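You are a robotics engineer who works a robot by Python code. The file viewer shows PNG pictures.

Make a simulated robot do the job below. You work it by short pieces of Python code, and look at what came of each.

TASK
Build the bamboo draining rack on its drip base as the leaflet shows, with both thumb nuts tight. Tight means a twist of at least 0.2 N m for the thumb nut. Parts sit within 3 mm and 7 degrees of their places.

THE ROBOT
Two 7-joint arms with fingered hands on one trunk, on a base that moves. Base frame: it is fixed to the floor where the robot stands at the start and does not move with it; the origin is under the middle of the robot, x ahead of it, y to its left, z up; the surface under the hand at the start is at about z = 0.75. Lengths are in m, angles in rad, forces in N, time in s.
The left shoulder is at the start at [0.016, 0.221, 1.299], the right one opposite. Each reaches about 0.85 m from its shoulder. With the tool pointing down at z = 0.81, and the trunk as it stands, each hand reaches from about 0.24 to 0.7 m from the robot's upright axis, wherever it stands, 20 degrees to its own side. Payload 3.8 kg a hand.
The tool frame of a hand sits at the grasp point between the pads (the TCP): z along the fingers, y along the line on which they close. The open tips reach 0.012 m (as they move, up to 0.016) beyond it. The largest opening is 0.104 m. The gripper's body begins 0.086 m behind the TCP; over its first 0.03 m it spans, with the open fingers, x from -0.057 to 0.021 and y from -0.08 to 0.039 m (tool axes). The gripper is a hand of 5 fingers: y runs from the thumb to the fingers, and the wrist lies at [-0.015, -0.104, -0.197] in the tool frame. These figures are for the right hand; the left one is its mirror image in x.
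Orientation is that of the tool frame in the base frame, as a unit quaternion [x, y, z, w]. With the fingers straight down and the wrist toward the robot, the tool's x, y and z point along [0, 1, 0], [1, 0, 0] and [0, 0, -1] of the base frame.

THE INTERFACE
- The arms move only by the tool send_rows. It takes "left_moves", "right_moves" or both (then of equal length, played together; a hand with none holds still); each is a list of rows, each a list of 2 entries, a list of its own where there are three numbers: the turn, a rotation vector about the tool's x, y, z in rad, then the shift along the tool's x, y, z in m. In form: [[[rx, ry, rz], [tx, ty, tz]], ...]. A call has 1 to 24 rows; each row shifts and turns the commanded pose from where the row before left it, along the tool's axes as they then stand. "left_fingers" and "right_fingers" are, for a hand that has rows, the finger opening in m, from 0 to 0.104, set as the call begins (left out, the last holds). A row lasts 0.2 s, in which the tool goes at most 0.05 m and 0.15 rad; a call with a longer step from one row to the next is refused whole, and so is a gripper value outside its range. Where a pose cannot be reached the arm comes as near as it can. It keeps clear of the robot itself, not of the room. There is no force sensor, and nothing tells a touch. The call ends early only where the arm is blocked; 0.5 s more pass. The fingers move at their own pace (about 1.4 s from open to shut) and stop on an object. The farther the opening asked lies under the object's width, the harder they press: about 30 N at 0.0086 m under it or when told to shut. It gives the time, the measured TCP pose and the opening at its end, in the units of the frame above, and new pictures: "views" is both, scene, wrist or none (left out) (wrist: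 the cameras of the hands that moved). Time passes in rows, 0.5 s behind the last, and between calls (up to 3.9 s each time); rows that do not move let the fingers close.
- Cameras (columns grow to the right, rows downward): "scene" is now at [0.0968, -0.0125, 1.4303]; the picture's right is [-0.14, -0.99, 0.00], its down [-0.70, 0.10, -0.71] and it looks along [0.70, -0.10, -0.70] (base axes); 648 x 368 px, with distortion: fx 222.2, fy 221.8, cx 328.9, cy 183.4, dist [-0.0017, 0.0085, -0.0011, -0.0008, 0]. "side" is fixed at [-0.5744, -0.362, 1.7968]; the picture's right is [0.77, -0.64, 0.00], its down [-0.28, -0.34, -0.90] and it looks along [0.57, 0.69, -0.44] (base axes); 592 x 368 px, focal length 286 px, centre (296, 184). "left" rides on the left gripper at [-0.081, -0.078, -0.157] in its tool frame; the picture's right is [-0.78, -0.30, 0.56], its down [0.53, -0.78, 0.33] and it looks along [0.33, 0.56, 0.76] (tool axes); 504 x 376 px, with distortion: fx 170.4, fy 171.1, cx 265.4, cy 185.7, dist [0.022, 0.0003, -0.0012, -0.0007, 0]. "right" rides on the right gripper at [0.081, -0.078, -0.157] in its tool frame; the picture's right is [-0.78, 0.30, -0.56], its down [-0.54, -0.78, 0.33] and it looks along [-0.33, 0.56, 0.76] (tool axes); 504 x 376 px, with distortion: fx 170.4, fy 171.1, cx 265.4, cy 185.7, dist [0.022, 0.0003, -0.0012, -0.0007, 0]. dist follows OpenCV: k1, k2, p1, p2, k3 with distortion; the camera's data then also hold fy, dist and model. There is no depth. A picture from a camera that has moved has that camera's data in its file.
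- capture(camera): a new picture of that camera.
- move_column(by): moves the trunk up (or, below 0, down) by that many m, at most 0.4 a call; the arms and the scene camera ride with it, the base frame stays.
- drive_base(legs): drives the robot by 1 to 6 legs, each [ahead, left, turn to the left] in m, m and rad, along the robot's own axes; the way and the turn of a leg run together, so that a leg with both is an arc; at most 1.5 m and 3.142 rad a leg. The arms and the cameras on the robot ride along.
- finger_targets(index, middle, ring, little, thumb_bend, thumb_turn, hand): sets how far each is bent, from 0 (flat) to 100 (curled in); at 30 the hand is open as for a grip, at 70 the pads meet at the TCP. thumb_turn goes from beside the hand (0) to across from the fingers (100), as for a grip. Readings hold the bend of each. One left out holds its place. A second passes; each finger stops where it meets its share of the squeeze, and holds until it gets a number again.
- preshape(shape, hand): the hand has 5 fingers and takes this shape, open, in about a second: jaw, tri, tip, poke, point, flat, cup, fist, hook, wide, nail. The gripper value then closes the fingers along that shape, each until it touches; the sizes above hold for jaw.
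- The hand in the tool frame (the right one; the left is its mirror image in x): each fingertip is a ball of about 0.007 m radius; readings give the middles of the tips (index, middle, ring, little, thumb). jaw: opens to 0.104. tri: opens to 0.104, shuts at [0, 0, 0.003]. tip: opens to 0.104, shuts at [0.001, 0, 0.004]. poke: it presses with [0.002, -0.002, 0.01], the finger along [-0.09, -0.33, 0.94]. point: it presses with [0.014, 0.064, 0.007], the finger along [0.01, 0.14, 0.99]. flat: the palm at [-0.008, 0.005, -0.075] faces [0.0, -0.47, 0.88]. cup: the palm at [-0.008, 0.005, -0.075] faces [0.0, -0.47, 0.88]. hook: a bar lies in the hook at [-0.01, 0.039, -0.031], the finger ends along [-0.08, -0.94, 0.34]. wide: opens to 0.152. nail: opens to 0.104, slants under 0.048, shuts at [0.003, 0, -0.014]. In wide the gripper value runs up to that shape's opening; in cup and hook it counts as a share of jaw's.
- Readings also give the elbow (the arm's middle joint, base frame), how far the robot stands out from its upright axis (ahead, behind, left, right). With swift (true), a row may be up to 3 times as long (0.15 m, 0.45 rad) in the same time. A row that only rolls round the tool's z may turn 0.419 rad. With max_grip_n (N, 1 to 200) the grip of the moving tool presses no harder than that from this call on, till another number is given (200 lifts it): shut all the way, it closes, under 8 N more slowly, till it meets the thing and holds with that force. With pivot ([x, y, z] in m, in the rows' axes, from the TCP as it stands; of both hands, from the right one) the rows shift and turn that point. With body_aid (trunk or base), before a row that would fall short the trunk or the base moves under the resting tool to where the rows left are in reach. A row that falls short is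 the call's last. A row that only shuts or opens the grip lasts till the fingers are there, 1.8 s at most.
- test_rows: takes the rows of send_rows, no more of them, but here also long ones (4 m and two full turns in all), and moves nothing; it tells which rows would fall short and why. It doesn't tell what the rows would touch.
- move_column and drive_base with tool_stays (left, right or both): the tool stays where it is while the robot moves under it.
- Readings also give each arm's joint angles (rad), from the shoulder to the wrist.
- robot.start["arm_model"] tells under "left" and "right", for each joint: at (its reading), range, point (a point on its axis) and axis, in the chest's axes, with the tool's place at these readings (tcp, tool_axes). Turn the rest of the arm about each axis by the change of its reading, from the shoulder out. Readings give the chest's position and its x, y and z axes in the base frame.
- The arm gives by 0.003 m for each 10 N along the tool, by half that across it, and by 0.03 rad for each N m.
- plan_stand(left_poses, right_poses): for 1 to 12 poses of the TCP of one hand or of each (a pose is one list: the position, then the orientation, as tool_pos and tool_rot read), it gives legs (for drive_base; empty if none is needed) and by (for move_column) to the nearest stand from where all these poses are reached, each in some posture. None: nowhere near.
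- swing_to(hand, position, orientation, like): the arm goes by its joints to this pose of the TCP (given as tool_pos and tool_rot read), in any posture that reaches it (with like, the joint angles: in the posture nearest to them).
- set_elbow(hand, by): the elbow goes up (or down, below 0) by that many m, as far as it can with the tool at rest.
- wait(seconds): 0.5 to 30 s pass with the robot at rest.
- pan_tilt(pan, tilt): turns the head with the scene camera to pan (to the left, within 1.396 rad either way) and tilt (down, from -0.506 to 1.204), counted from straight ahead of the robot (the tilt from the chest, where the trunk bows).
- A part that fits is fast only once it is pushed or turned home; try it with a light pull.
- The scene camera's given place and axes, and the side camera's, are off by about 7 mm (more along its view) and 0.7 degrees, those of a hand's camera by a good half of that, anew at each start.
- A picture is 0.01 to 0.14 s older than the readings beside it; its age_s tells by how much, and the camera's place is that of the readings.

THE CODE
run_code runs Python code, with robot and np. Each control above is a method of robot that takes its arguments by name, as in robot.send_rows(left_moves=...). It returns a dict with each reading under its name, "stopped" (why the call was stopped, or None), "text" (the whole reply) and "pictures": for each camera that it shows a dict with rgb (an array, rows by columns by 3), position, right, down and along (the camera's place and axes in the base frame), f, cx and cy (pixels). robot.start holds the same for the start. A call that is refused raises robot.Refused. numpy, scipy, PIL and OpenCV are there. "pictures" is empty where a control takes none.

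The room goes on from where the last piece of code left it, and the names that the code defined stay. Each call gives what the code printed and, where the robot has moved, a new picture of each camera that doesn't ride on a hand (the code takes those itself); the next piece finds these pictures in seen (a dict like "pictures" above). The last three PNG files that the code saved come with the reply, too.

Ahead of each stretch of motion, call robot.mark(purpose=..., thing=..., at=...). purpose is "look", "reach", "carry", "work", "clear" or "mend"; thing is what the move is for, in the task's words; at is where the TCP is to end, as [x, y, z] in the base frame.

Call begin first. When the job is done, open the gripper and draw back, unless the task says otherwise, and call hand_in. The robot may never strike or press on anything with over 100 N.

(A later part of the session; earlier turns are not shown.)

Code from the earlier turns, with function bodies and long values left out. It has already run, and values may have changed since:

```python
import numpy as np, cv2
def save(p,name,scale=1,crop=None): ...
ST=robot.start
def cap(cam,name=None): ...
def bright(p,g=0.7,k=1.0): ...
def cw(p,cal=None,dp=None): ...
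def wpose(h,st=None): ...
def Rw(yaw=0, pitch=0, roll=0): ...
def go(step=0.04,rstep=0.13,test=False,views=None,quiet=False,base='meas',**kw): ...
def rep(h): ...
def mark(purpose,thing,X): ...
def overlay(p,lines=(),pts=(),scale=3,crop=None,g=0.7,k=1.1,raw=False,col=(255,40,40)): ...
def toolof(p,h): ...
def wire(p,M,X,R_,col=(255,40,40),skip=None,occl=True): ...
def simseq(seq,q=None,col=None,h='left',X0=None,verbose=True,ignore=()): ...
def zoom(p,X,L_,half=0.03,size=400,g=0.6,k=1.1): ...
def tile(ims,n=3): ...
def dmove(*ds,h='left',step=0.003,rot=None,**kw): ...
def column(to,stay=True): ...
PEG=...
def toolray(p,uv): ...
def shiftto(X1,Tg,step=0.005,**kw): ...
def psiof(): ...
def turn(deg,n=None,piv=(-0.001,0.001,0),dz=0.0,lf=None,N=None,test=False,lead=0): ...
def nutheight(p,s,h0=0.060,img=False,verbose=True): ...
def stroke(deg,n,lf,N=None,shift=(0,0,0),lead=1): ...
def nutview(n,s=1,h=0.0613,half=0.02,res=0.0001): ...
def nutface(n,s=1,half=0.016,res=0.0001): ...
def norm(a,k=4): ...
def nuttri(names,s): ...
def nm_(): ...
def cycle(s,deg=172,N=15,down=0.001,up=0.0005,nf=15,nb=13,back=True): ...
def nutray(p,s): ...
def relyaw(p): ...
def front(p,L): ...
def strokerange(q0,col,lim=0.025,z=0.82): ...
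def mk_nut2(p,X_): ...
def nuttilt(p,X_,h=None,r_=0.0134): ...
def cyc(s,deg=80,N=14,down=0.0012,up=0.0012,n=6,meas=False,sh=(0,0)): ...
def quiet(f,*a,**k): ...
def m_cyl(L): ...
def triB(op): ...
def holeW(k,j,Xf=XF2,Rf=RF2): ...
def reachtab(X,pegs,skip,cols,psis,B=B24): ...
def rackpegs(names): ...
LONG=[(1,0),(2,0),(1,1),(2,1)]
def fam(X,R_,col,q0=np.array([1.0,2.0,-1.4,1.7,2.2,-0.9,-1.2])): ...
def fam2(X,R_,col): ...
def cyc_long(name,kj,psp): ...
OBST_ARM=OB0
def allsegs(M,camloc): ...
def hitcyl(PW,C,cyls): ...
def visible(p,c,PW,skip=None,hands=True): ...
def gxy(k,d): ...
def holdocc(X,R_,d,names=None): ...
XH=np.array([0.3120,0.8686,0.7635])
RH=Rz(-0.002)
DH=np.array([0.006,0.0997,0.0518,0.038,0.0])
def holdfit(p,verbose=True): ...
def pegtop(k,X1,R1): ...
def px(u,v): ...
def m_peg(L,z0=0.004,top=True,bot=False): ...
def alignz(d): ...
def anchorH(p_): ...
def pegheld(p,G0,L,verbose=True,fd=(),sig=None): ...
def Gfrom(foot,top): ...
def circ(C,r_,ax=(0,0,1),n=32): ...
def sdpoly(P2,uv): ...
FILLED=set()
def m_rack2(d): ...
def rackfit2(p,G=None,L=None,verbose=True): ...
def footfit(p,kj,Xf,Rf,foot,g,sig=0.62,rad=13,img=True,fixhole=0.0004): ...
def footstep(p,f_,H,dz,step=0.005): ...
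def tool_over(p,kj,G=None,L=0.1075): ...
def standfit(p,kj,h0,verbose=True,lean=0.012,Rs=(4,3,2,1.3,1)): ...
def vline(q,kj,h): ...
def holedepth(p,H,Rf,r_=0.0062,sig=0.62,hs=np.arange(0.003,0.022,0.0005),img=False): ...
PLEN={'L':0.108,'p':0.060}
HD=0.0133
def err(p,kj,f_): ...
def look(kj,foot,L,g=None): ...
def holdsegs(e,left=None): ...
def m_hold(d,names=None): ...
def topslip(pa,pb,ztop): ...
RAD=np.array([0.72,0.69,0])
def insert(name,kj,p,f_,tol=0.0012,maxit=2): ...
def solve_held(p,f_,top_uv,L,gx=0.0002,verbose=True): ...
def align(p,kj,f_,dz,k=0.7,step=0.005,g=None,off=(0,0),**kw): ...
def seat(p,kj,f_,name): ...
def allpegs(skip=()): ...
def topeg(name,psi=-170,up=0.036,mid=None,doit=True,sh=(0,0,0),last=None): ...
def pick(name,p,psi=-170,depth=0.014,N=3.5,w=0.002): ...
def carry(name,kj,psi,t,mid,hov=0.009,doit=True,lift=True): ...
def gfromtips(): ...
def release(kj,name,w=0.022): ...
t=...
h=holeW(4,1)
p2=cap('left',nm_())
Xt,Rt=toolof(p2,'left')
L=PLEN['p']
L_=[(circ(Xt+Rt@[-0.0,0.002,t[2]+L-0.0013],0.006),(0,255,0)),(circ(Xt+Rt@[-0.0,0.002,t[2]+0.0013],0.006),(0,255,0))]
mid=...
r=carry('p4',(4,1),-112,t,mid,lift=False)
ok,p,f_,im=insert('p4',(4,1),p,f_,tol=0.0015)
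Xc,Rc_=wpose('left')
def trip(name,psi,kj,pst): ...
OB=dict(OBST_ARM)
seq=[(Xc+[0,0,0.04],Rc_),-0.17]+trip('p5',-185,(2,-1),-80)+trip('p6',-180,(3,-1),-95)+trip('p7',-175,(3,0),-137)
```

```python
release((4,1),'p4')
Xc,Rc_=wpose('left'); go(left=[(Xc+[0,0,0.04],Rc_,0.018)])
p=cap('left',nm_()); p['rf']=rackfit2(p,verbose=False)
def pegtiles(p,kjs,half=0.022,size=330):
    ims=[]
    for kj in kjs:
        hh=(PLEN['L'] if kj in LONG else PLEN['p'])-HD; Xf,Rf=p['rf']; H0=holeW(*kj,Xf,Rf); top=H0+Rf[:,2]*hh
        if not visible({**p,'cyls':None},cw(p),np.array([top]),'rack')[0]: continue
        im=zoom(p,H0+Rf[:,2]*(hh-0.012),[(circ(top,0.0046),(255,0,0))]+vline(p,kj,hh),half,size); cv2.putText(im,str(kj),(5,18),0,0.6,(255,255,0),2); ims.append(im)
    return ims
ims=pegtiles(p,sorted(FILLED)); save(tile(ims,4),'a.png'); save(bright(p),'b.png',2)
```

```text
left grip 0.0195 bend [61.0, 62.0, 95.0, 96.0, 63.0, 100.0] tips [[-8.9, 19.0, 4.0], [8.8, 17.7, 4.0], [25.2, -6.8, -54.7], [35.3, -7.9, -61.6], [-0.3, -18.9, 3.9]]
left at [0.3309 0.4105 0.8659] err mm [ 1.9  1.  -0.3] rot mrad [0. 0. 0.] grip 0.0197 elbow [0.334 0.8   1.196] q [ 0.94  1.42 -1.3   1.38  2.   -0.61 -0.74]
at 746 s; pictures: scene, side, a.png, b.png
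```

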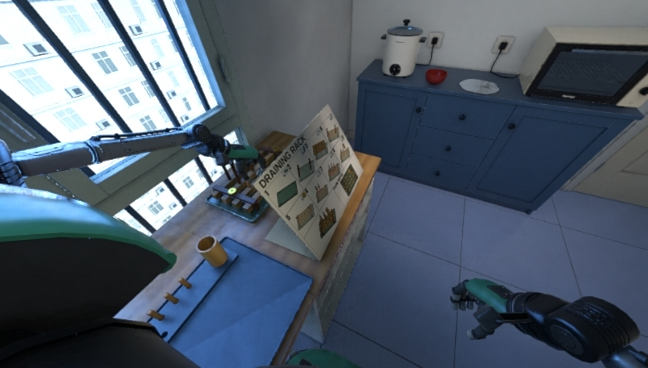

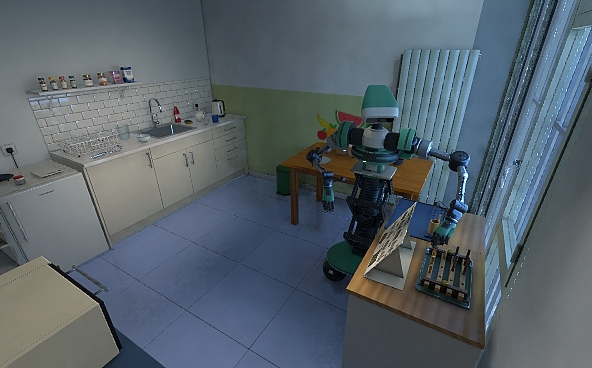

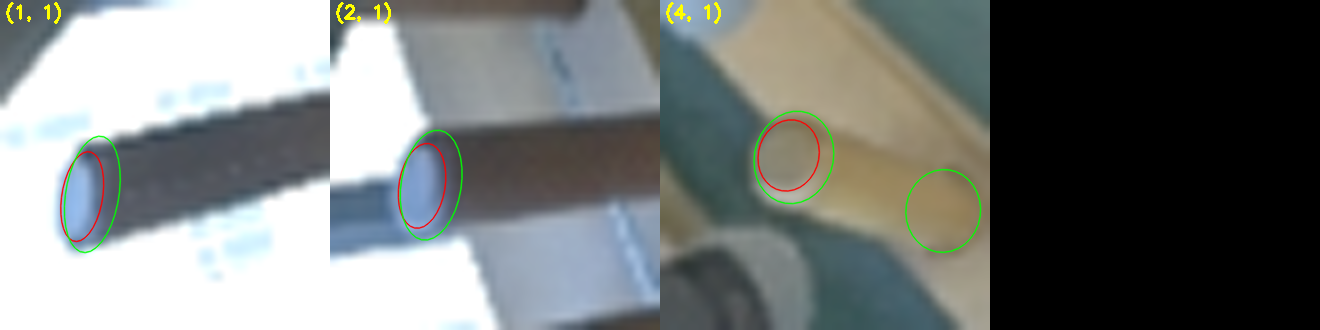

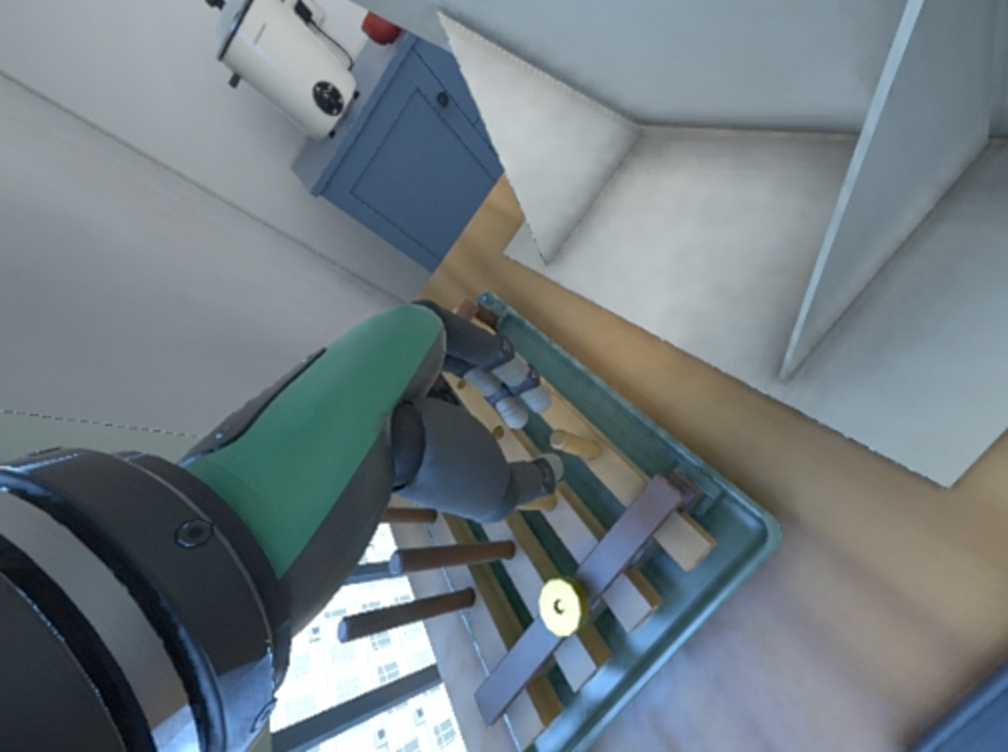

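```python
top=pegtop('p5',XH,RH); mark('reach','short peg',top-[0,0,0.013])
column(-0.17)
p=topeg('p5',psi=-185,up=0.0001,mid=[((0.337,0.49,0.888),Rw(-120)),((0.35,0.63,0.898),Rw(-143))],last=(4,1))
if p is not None:
    X1,R1=holdfit(p); save(overlay(p,wire(p,m_hold(DH),X1,R1),[],6,(230,150,420,285),0.55,1.2),'a.png')
```

```text
col -0.17 [-0.1706  0.866   1.1268] 0.173 
left at [0.3299 0.4106 0.8687] err mm [0.8 1.2 2.5] rot mrad [-6.  8.  3.] grip 0.0197 elbow [0.344 0.824 1.134] q [ 1.06  1.68 -1.1   1.64  1.97 -0.78 -0.58]
sim ((np.float64(0.051707166481089424), 'wrist-handle'), np.float64(1.307707332164572e-05)) [ 1.3   2.5  -1.77  2.04  2.22 -1.43 -2.39]
hand clear (10.6, 'p5', 0)
TEST 16 rows: ['every row is in reach']
left at [0.3133 0.8286 0.8342] err mm [-0.4  0.1 -0.1] rot mrad [ 6.  1. -3.] grip 0.0197 elbow [0.248 1.032 1.204] q [ 1.32  2.5  -1.78  2.04  2.2  -1.45 -2.37]
fit d [ 0.9 -0.2  1.9 -7.3  1.1  2.1] dims [ 6.  99.7 51.8 38.   0. ] sd [0.1 0.1 0.2 1.9 2.2 1. ] n/med [(706, 0.1)]
at 752 s; pictures: scene, side, a.png
```

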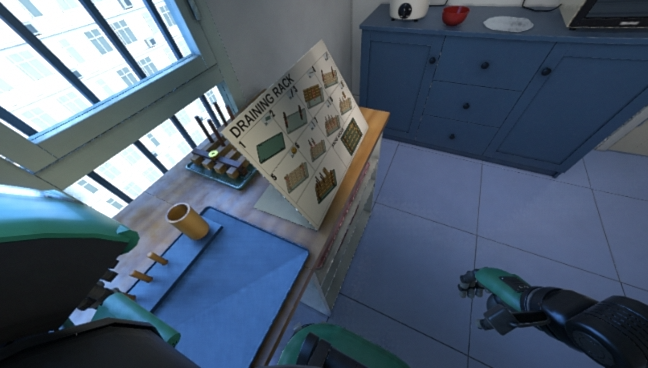

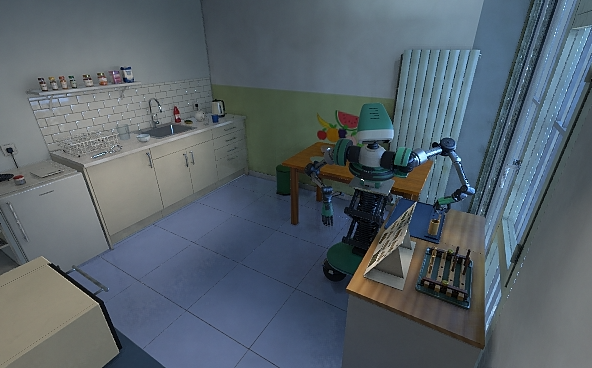

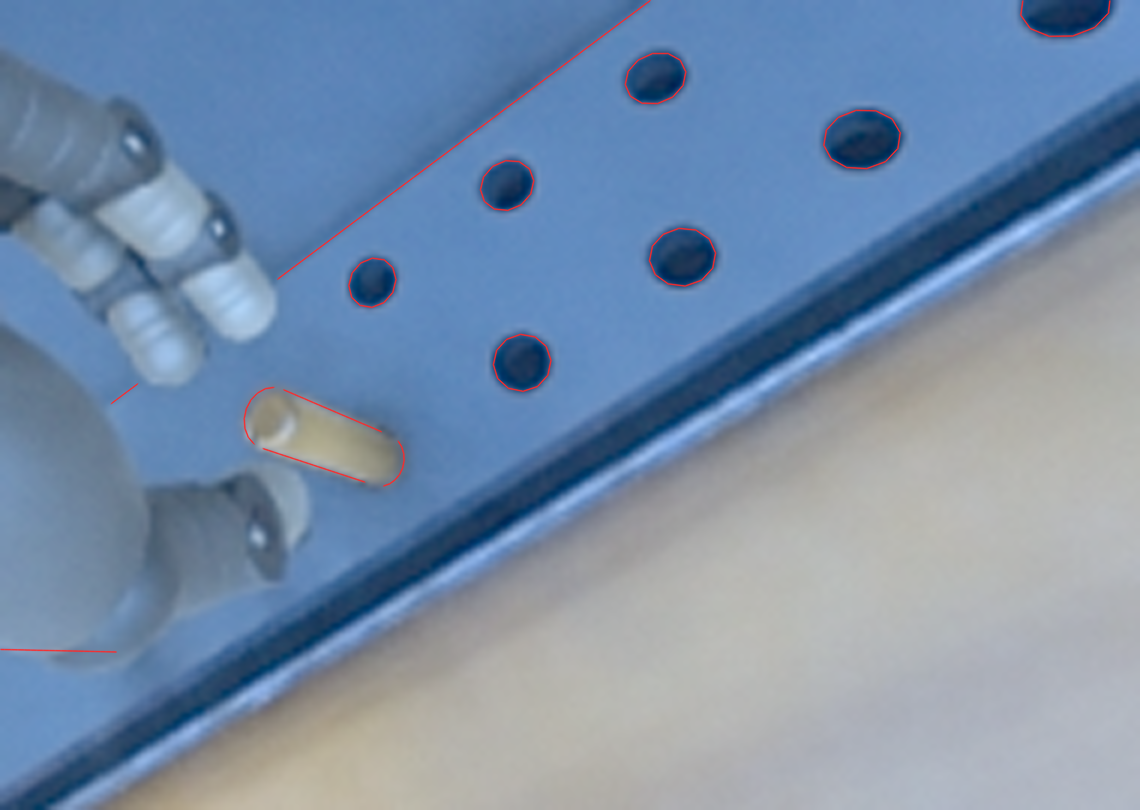

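```python
t,p1,im=pick('p5',p,psi=-185,depth=0.012); save(im,'a.png')
Xc,_=wpose('left')
mid=[((Xc[0]+0.03,Xc[1]-0.012,0.865),Rw(-183),0.025),((0.355,Xc[1]-0.09,0.895),Rw(-165)),((0.358,0.62,0.908),Rw(-138)),((0.36,0.42,0.91),Rw(-105)),((0.372,0.30,0.908),Rw(-87)),((0.416,0.262,0.895),Rw(-81),0.03)]
wp=carry('p5',(2,-1),-80,t,mid,doit=False)
```

```text
left at [0.3125 0.8285 0.8033] err mm [-0.3  0.3 -0.9] rot mrad [-0. -2. -5.] grip 0.0197 elbow [0.261 1.02  1.191] q [ 1.35  2.45 -1.87  2.01  2.16 -1.38 -2.4 ]
top in tool [  0.3   2.5 -12.3]
left grip 0.0007 bend [67.0, 67.0, 97.0, 98.0, 70.0, 100.0] tips [[-9.3, 9.4, 5.3], [9.0, 10.9, 3.1], [25.0, -7.0, -57.9], [36.4, -7.7, -64.4], [-0.5, -7.6, 2.4]]
sim ((np.float64(0.03864390951019917), 'wrist-handle'), np.float64(0.00018377728160086073)) [ 1.23  0.99 -0.79  0.78  1.26 -0.97 -0.2 ]
hand clear (20.7, 'p6', 15) peg clear (19.8, '(3, 1)', 11)
at 754 s; pictures: scene, side, a.png
```

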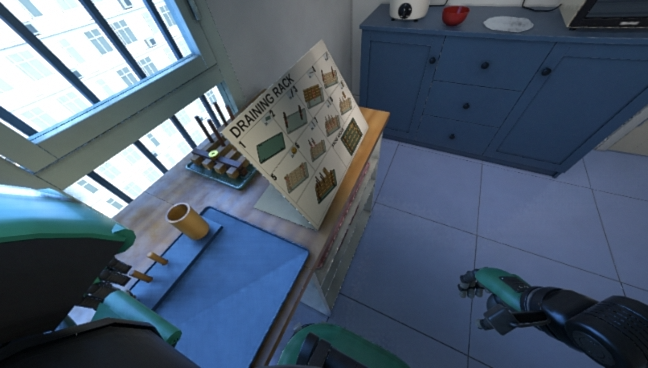

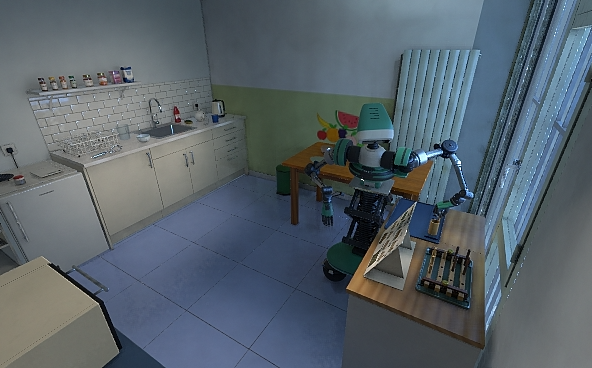

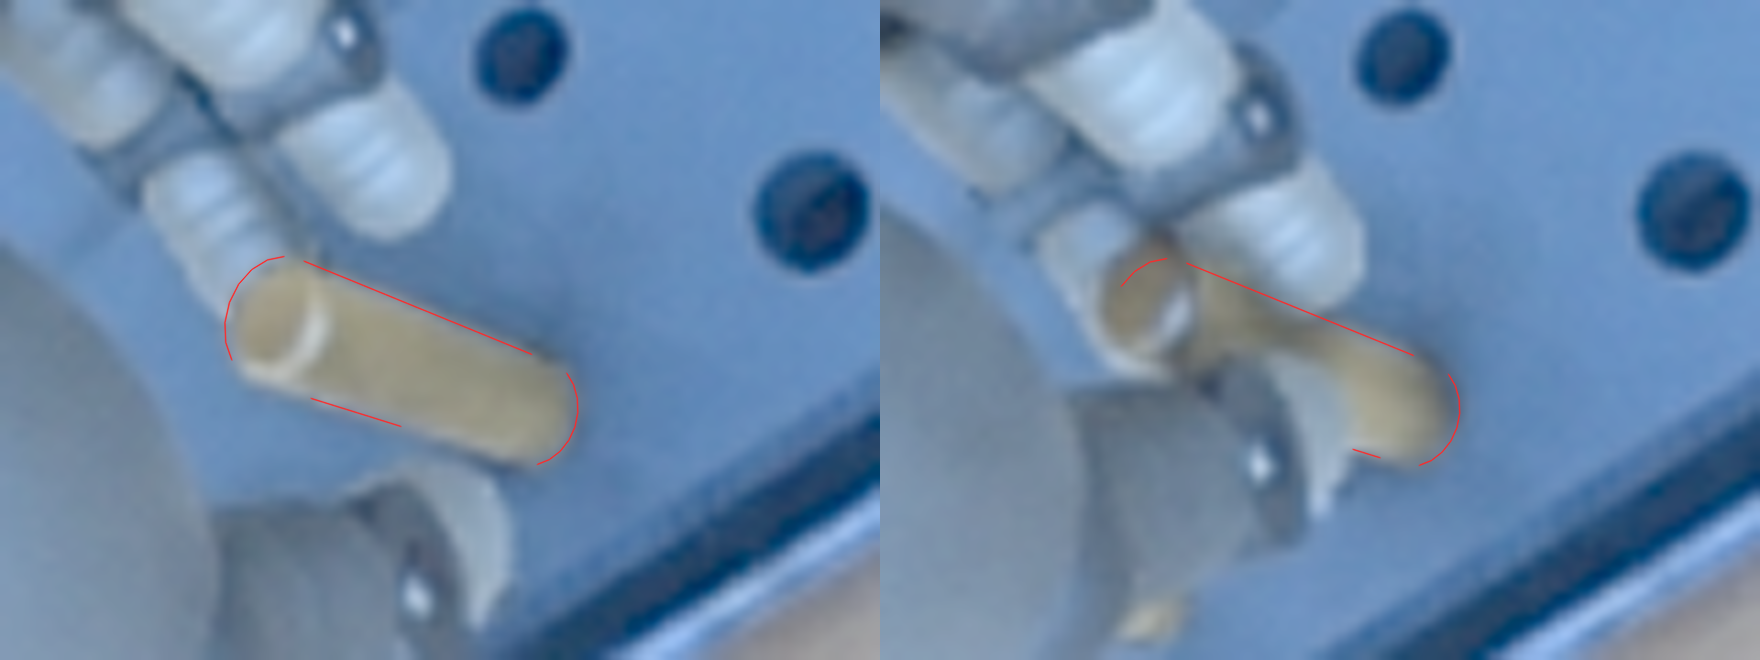

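```python
gpt=gfromtips(); print(gpt)
r=carry('p5',(2,-1),-80,t,mid)
if r:
    p,f_,H,im=r; save(np.vstack([overlay(p,[],[],14,(240,195,321,250),0.6,1.1),im]),'a.png')
    save(tile(pegtiles(p,sorted(FILLED)),4),'b.png')
```

```text
[0.0002 0.0043 0.003 ]
sim ((np.float64(0.03864390951019917), 'wrist-handle'), np.float64(0.00018377728160086073)) [ 1.23  0.99 -0.79  0.78  1.26 -0.97 -0.2 ]
hand clear (20.7, 'p6', 15) peg clear (19.8, '(3, 1)', 11)
TEST 26 rows: ['every row is in reach']
left at [0.4289 0.2583 0.8538] err mm [6.6 0.2 2. ] rot mrad [-2. -1.  2.] grip 0.0004 elbow [0.284 0.66  1.05 ] q [ 1.23  0.98 -0.75  0.75  1.24 -0.98 -0.22]
0.0004 [[-9.3, 9.4, 5.3], [9.0, 10.9, 3.1], [0.2, -7.8, 2.8]]
foot in tool [-6.8  4.9 47.7] hole shift [ 0.4 -0.3] rms 4.2 foot-hole (W) [ 0.3 -5.4 11.3] tilt [8.4 2.8]
err [ 0.7 -5.7 11.3]
at 760 s; pictures: scene, side, a.png, b.png
```

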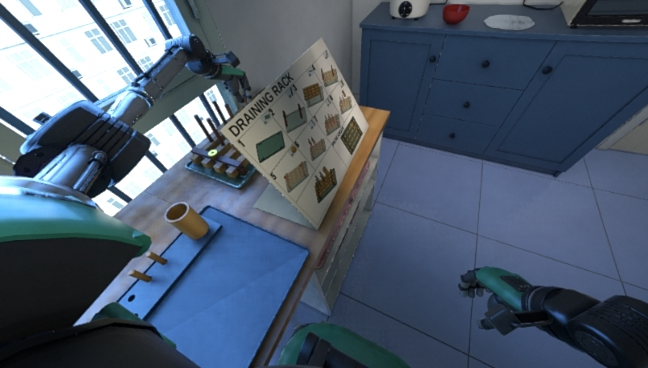

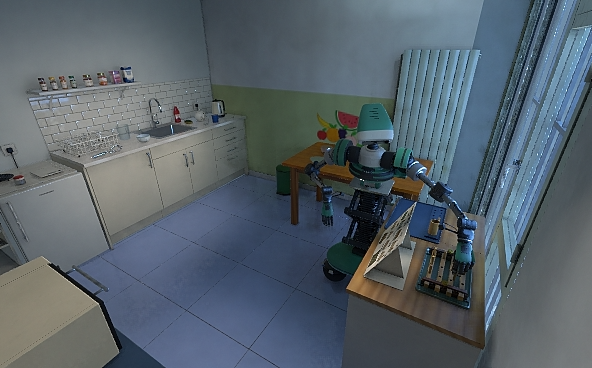

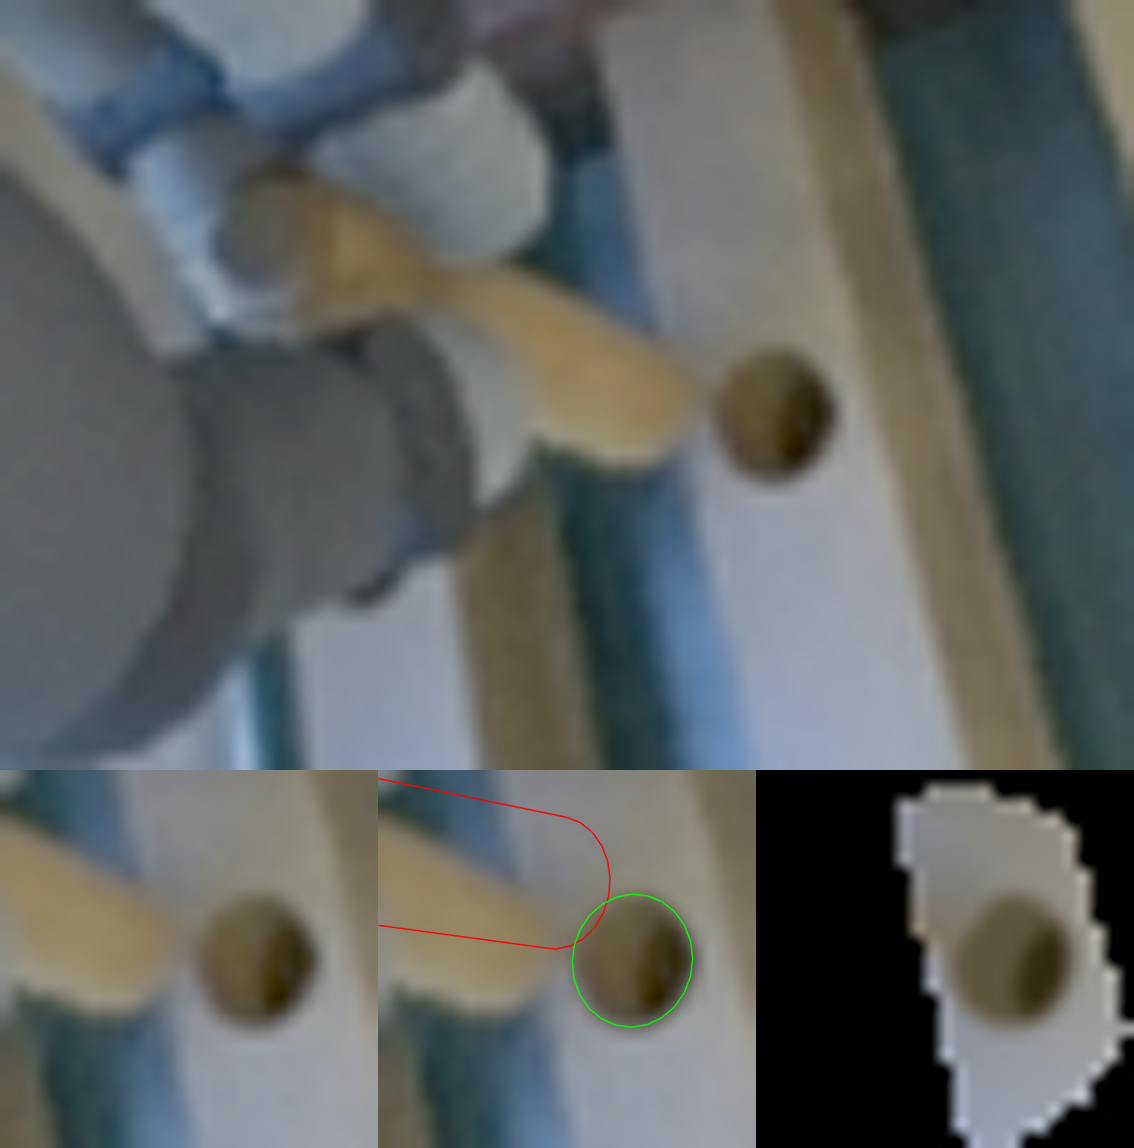

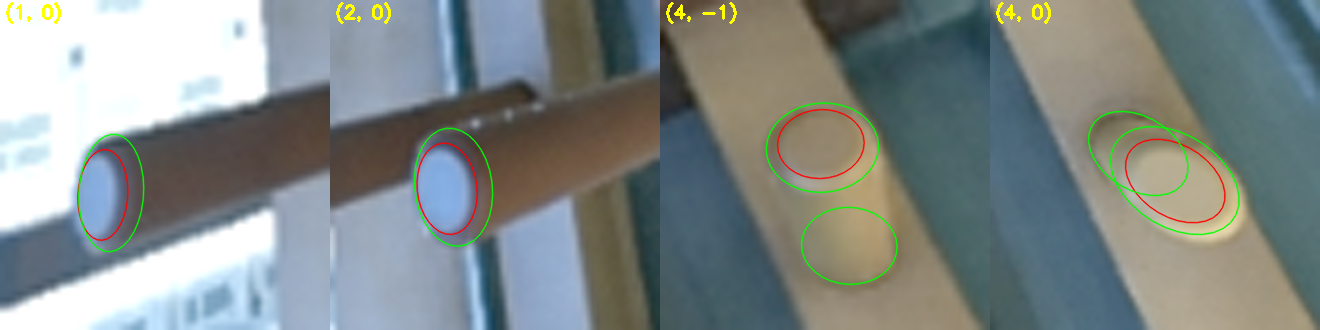

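```python
o,dv=toolray(p,[240+634.5/14-.5,195+405.5/14-.5]); z=f_[2]-0.0013; f_=o+dv*(z-o[2])/dv[2]+[0,0,0.0013]; print(f_*1e3,err(p,(2,-1),f_)*1e3)
e=err(p,(2,-1),f_); dmove((-e[0],-e[1],0.0055-e[2]),step=0.005)
p,f_,H,im=look((2,-1),f_,PLEN['p']); save(im,'a.png')
```

```text
[ 1.4594  1.9512 47.6748] [ 8.2841 -1.3154 11.304 ]
left at [0.4185 0.2589 0.8481] err mm [ 4.4 -0.5  2.1] rot mrad [ 1. -2.  2.] grip 0.0004 elbow [0.288 0.67  1.042] q [ 1.19  1.   -0.75  0.82  1.23 -0.97 -0.17]
foot in tool [ 1.   1.8 47.7] hole shift [ 0.3 -0.3] rms 4.4 foot-hole (W) [-1.9  0.5  5.2] tilt [-0.4 -3.1]
err [-1.7  0.2  5.2]
at 761 s; pictures: scene, side, a.png
```

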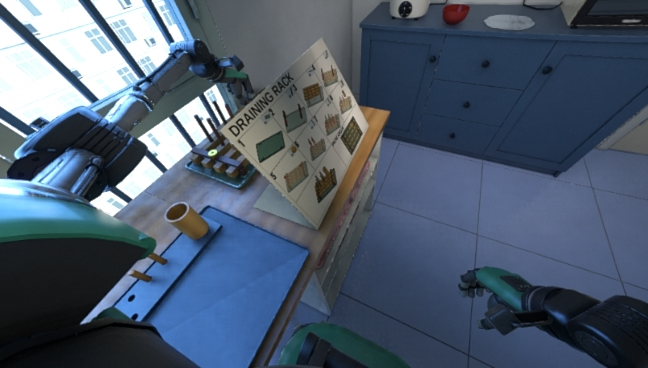

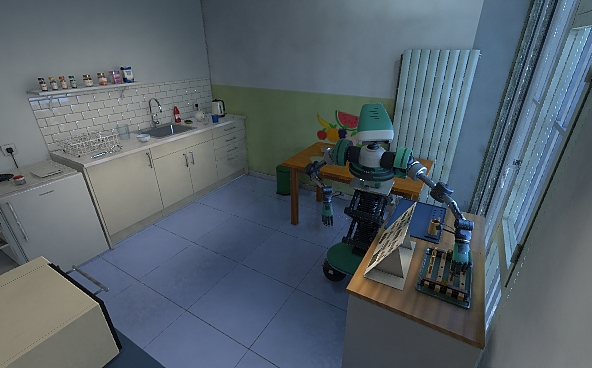

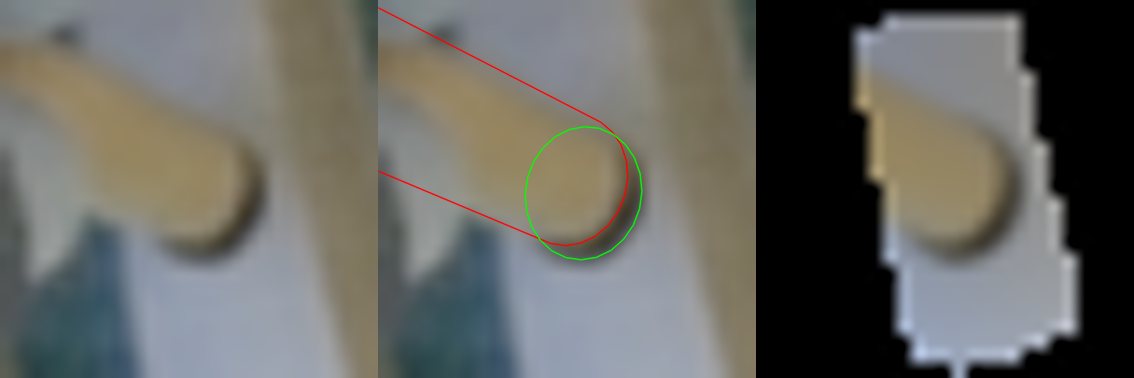

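```python
ok,p,f_,im=insert('p5',(2,-1),p,f_,tol=0.0018); print(ok,ST['left_fingertips'],ST['left_grip_width']); save(im[-840:],'a.png')
if ok:
    release((2,-1),'p5')
    p=topeg('p6',psi=-180,up=0.04,mid=[((0.375,0.29,0.888),Rw(-87)),((0.355,0.44,0.888),Rw(-108)),((0.35,0.63,0.895),Rw(-142))],last=(2,-1))
    if p is not None:
        X1,R1=holdfit(p)
        t,p1,im=pick('p6',p,psi=-180,depth=0.012); save(im,'b.png')
```

```text
e [-1.7  0.2  5.2]
left at [0.4189 0.2608 0.8363] err mm [3.7 1.5 0. ] rot mrad [0. 3. 0.] grip 0.0004 elbow [0.285 0.669 1.041] q [ 1.17  1.   -0.75  0.81  1.24 -0.95 -0.18]
tool over hole [-2.9  2.2 42.5] slip (0.0, 0.99) entered 5.2
left at [0.4202 0.26   0.8302] err mm [ 3.8 -0.4  4.5] rot mrad [-4. -1. -0.] grip 0.0005 elbow [0.28  0.67  1.041] q [ 1.16  0.99 -0.74  0.79  1.25 -0.93 -0.19]
tool over hole [-1.3  4.2 35.3] bottom at 34.4
slip (1.5, 0.92)
True [[-0.0091, 0.009, 0.0041], [0.009, 0.0109, 0.0031], [0.025, -0.0067, -0.0604], [0.0374, -0.0071, -0.0664], [0.0002, -0.0078, 0.0028]] 0.0005
left grip 0.0233 bend [62.0, 62.0, 96.0, 96.0, 61.0, 100.0] tips [[-9.0, 18.0, 4.7], [8.8, 18.5, 3.2], [25.0, -5.5, -57.0], [35.6, -8.9, -61.8], [0.6, -18.4, 2.8]]
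sim ((np.float64(0.054748040856025325), 'wrist-handle'), np.float64(5.449729933880137e-05)) [ 1.17  2.41 -1.7   2.02  2.35 -1.32 -2.32]
hand clear (12.2, 'p6', 0)
TEST 21 rows: ['every row is in reach']
left at [0.3101 0.7887 0.8344] err mm [-3.6  0.1  0.1] rot mrad [-3.  5.  3.] grip 0.0232 elbow [0.265 1.    1.22 ] q [ 1.21  2.42 -1.71  2.03  2.33 -1.33 -2.3 ]
fit d [-0.1  0.2 -0.1 -5.2 -2.8  0.6] dims [ 6.  99.7 51.8 38.   0. ] sd [0.1 0.1 0.2 1.5 2.5 0.8] n/med [(717, 0.11)]
left at [0.3133 0.7896 0.8053] err mm [0.9 0.7 0.7] rot mrad [-3. -6. -3.] grip 0.0232 elbow [0.279 0.993 1.206] q [ 1.22  2.36 -1.78  2.    2.3  -1.27 -2.32]
top in tool [  0.3   2.4 -11.3]
left grip 0.0059 bend [67.0, 68.0, 97.0, 98.0, 68.0, 100.0] tips [[-9.2, 10.4, 3.7], [9.0, 10.4, 4.1], [25.3, -6.6, -58.3], [35.7, -9.0, -64.0], [0.4, -8.8, 2.1]]
at 772 s; pictures: scene, side, a.png, b.png
```

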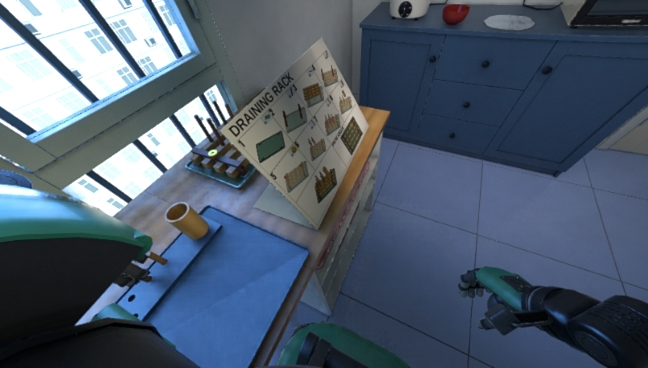

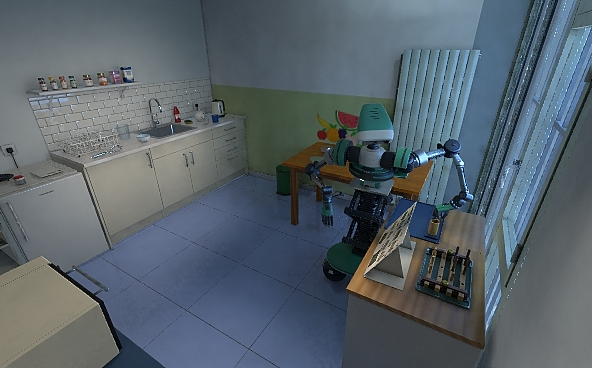

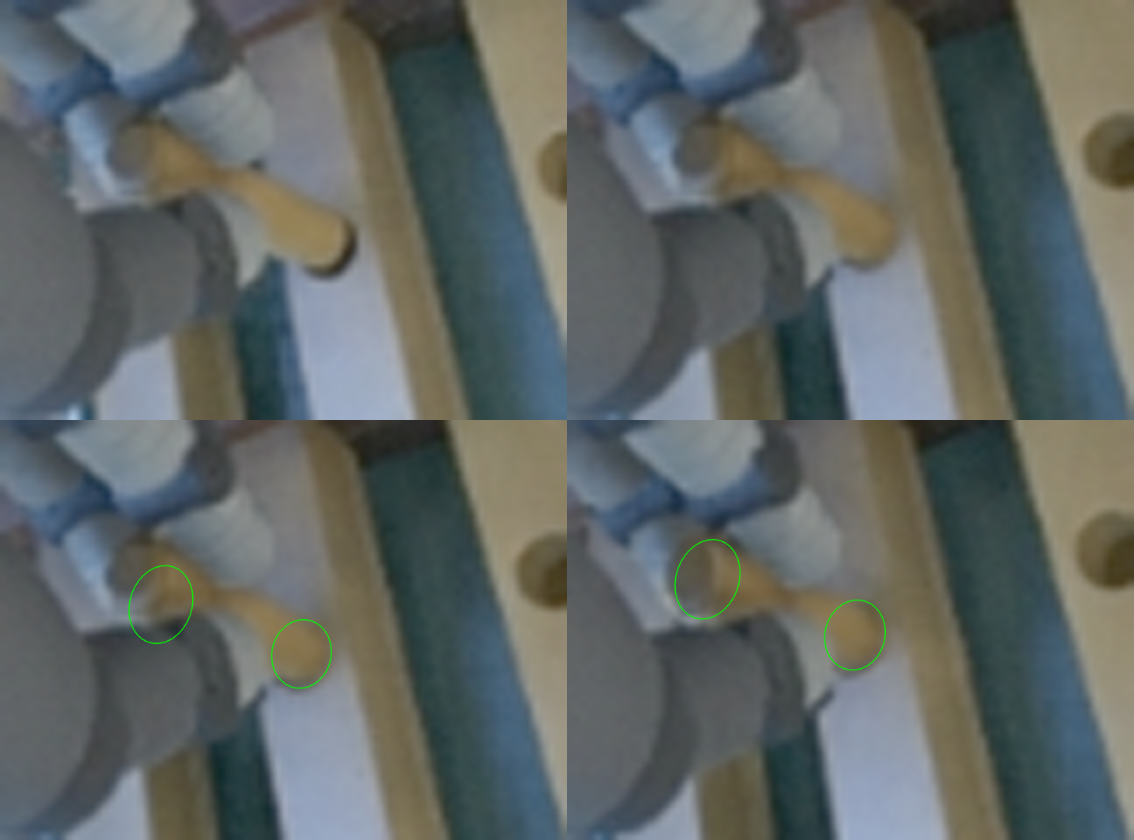

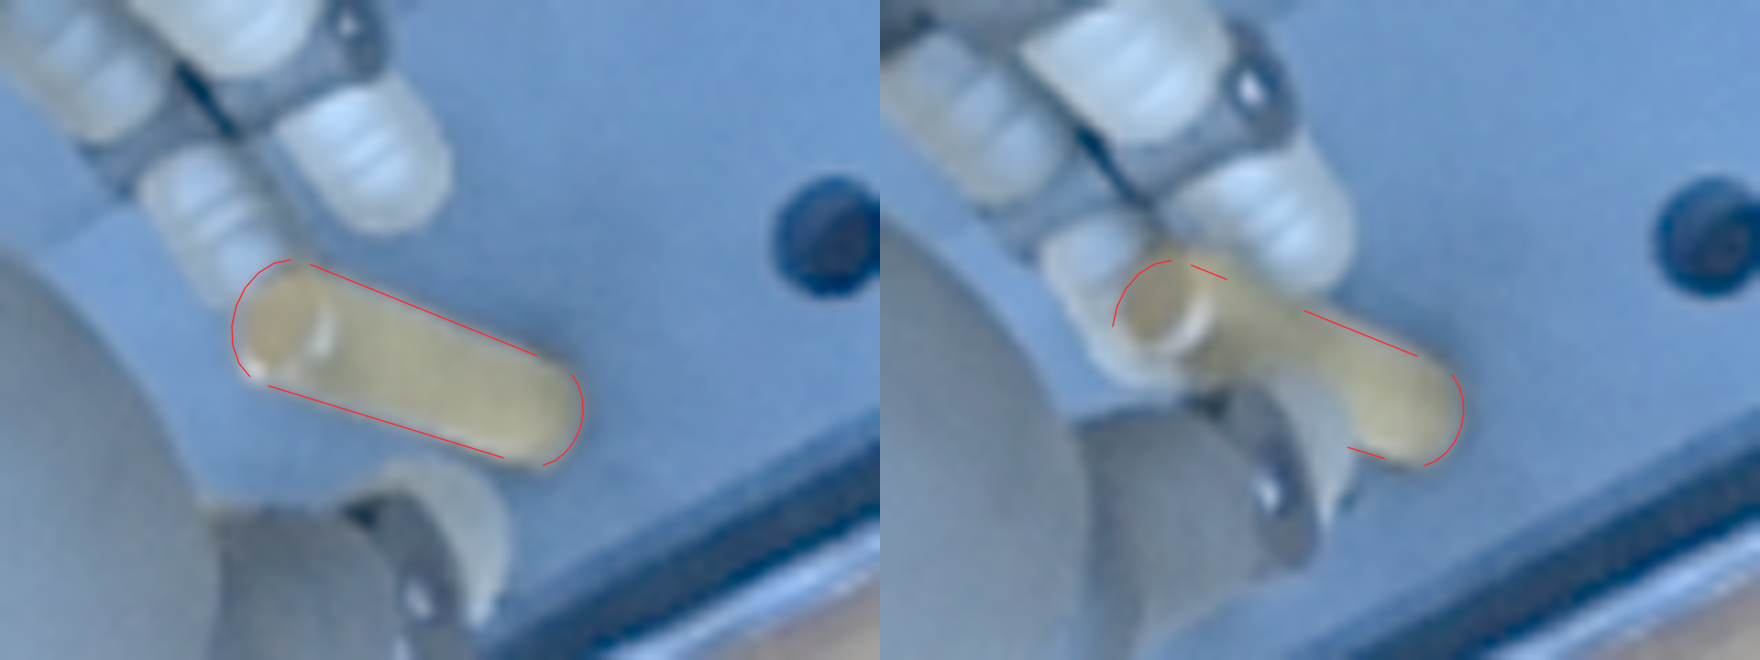

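```python
Xc,_=wpose('left'); gpt=gfromtips(); print(gpt)
mid=[((Xc[0]+0.03,Xc[1]-0.012,0.866),Rw(-178),0.025),((0.356,Xc[1]-0.08,0.895),Rw(-162)),((0.358,0.61,0.908),Rw(-138)),((0.358,0.42,0.908),Rw(-110)),((0.371,0.285,0.89),Rw(-97))]
r=carry('p6',(3,-1),-95,t,mid)
if r:
    p,f_,H,im=r; save(np.vstack([overlay(p,[],[],14,(240,195,321,250),0.6,1.1),im]),'a.png')
    save(tile(pegtiles(p,sorted(FILLED)),4),'b.png')
```

```text
[0.0002 0.0038 0.003 ]
sim ((np.float64(0.03853462394871234), 'wrist-handle'), np.float64(0.00010766039111267332)) [ 1.15  0.99 -0.68  0.89  1.34 -1.04 -0.41]
hand clear (20.5, 'p7', 15) peg clear (15.9, '(3, 1)', 11)
TEST 23 rows: ['every row is in reach']
left at [0.3768 0.2575 0.8498] err mm [ 2.7 -0.9 -3. ] rot mrad [ 5.  3. -0.] grip 0.0042 elbow [0.284 0.667 1.042] q [ 1.18  1.   -0.74  0.86  1.38 -1.03 -0.43]
0.0042 [[-8.3, 9.7, 4.4], [9.0, 10.4, 4.1], [-0.1, -9.4, 2.7]]
foot in tool [ 1.4  0.8 48.7] hole shift [-0.2  0.2] rms 3.9 foot-hole (W) [ 5.  -1.8  4.1] tilt [-1.8 -2.9]
err [ 4.8 -1.6  4.1]
at 777 s; pictures: scene, side, a.png, b.png
```

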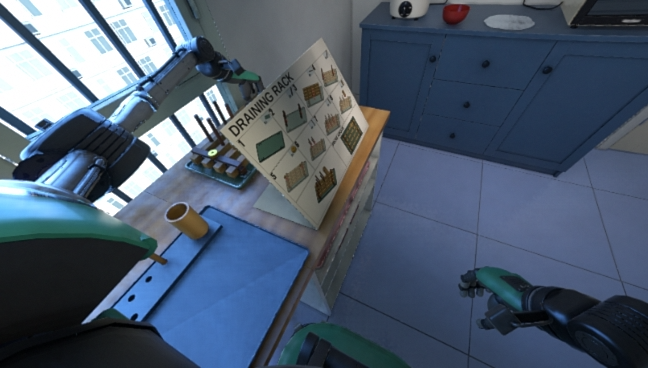

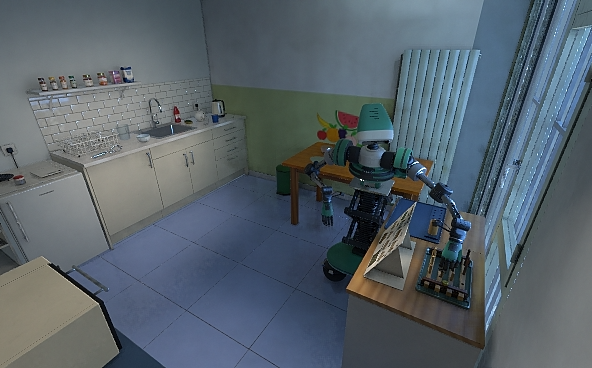

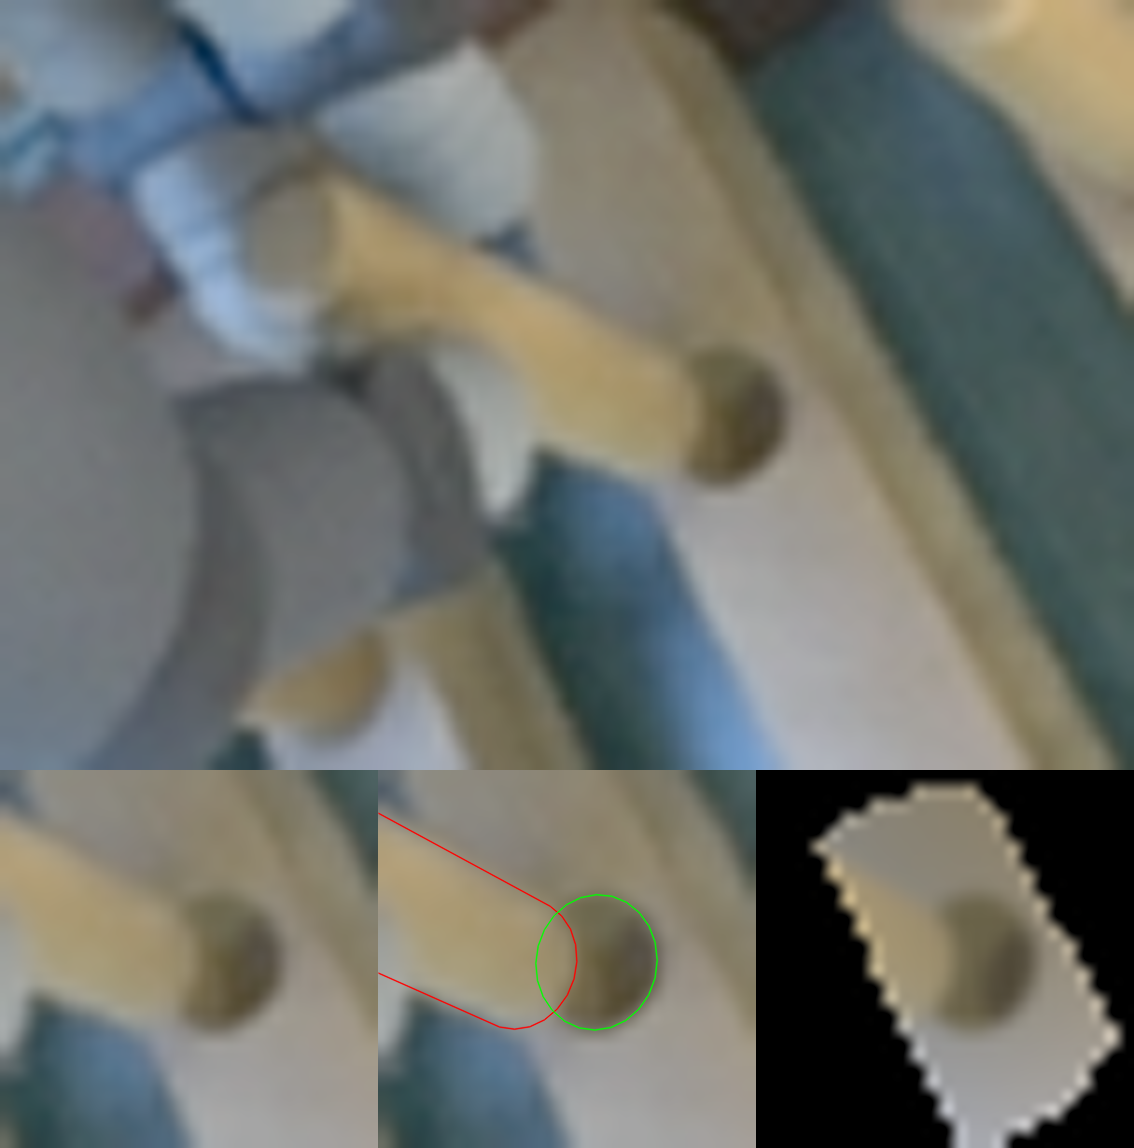

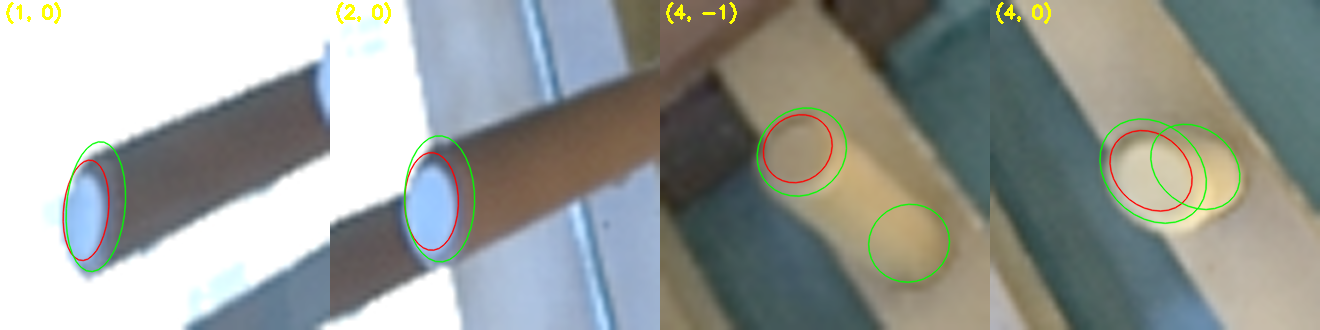

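```python
e=err(p,(3,-1),f_); dmove((-e[0]*0.8,-e[1]*0.9,0.0),step=0.005)
p,f2,H,im=look((3,-1),f_,PLEN['p']); d=f2-f_; f_=f_+d-RAD*(d@RAD)*0.6
ok,p,f_,im=insert('p6',(3,-1),p,f_,tol=0.0016,maxit=1); print(ok,ST['left_fingertips'],ST['left_grip_width']); save(im[-840:],'a.png')
if ok:
    release((3,-1),'p6')
    p=topeg('p7',psi=-175,up=0.04,mid=[((0.357,0.44,0.885),Rw(-112)),((0.355,0.63,0.895),Rw(-145))],last=(3,-1))
    if p is not None:
        X1,R1=holdfit(p); p7h=p
        t,p1,im=pick('p7',p,psi=-175,depth=0.010); save(im,'b.png')
```

```text
left at [0.3743 0.2571 0.848 ] err mm [ 4.2 -2.8 -4.8] rot mrad [-2. -1. -0.] grip 0.0042 elbow [0.287 0.67  1.041] q [ 1.17  1.   -0.74  0.88  1.38 -1.02 -0.41]
foot in tool [ 1.4  0.7 48.7] hole shift [ 0.1 -0.8] rms 3.8 foot-hole (W) [ 2.5 -1.2  2.4] tilt [-1.7 -4.3]
err [ 2.5 -2.   2.4]
e [ 2.6 -2.1  2.4]
left at [0.3694 0.2601 0.8489] err mm [ 1.8 -1.8 -4.4] rot mrad [0. 0. 0.] grip 0.005 elbow [0.291 0.677 1.039] q [ 1.15  1.02 -0.74  0.92  1.38 -1.02 -0.39]
foot in tool [ 0.7  1.3 48.7] hole shift [-0.4  0.1] rms 3.7 foot-hole (W) [-2.8  1.3  4.8] tilt [-0.4 -2.9]
err [-3.2  1.4  4.8]
e [-3.1  1.3  4.8]
False [[-0.0083, 0.0097, 0.0044], [0.009, 0.0104, 0.0041], [0.0247, -0.0067, -0.0624], [0.0355, -0.0073, -0.0665], [0.0, -0.0091, 0.0034]] 0.005
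at 778 s; pictures: scene, side, a.png
```

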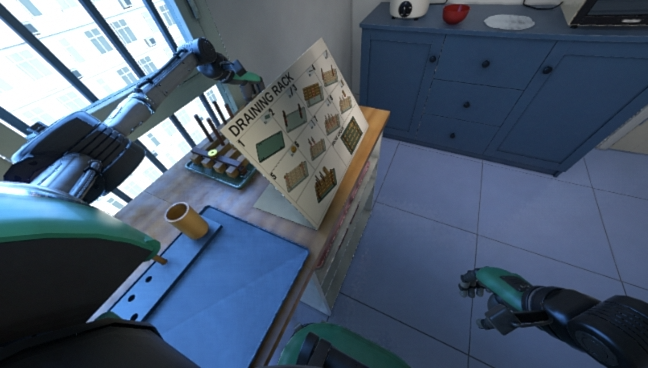

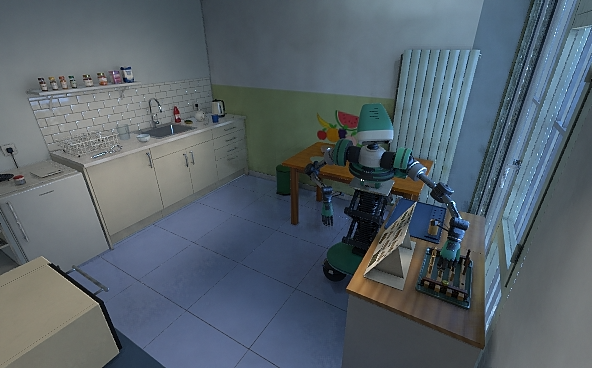

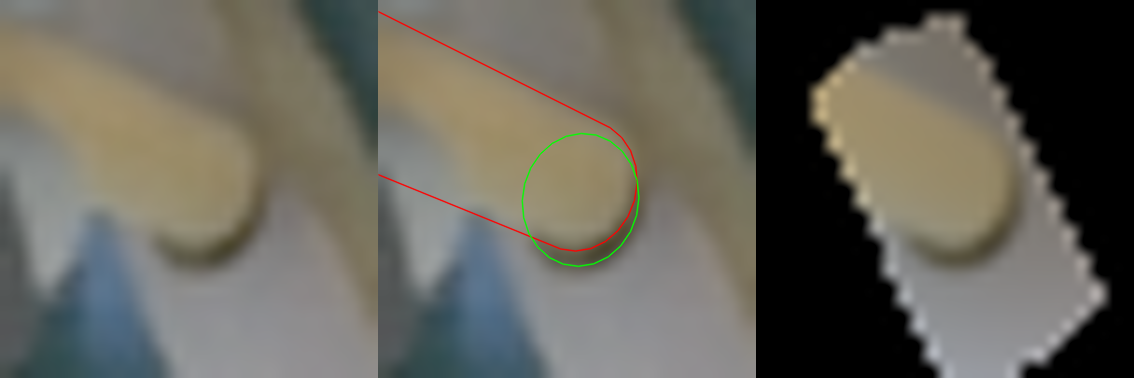

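```python
e=err(p,(3,-1),f_); dmove((-e[0]*0.55,-e[1]*0.55,-0.001),step=0.005)
p,f2,H,im=look((3,-1),f_,PLEN['p']); d=f2-f_; f_=f_+d-RAD*(d@RAD)*0.6; ims=[im]
e=err(p,(3,-1),f_); ok=False
if np.hypot(*e[:2])<0.0018:
    ok,p,f_,im=insert('p6',(3,-1),p,f_,tol=0.0018,maxit=0); ims.append(im)
print(ok,e*1e3,ST['left_fingertips'],ST['left_grip_width']); save(np.vstack(ims),'a.png')
```

```text
left at [0.3715 0.2581 0.8485] err mm [ 2.2 -3.1 -3.8] rot mrad [2. 1. 0.] grip 0.0049 elbow [0.288 0.672 1.041] q [ 1.16  1.01 -0.74  0.9   1.38 -1.02 -0.4 ]
foot in tool [ 0.5  1.2 48.7] hole shift [-0.1 -0.2] rms 3.7 foot-hole (W) [-0.9 -0.   3.4] tilt [-0.2 -3.4]
err [-1.  -0.2  3.4]
e [-0.9 -0.3  3.4]
left at [0.3727 0.2589 0.8396] err mm [ 2.7 -2.5 -4.8] rot mrad [0. 0. 0.] grip 0.0049 elbow [0.287 0.673 1.039] q [ 1.14  1.   -0.73  0.89  1.38 -1.01 -0.41]
tool over hole [-1.2  0.2 44.3] slip (0.0, 0.98) entered 4.4
left at [0.3727 0.2618 0.8304] err mm [ 2.  -1.6 -2.6] rot mrad [-6.  1.  3.] grip 0.0051 elbow [0.29  0.674 1.034] q [ 1.12  1.   -0.73  0.89  1.39 -0.99 -0.42]
tool over hole [-0.5  2.3 34.5] bottom at 35.4
slip (1.0, 0.96)
True [-0.858  -0.3289  3.427 ] [[-0.0083, 0.0097, 0.0044], [0.009, 0.0085, 0.0028], [0.0247, -0.0067, -0.0624], [0.0355, -0.0073, -0.0665], [0.0, -0.01, 0.0033]] 0.0051
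at 781 s; pictures: scene, side, a.png
```

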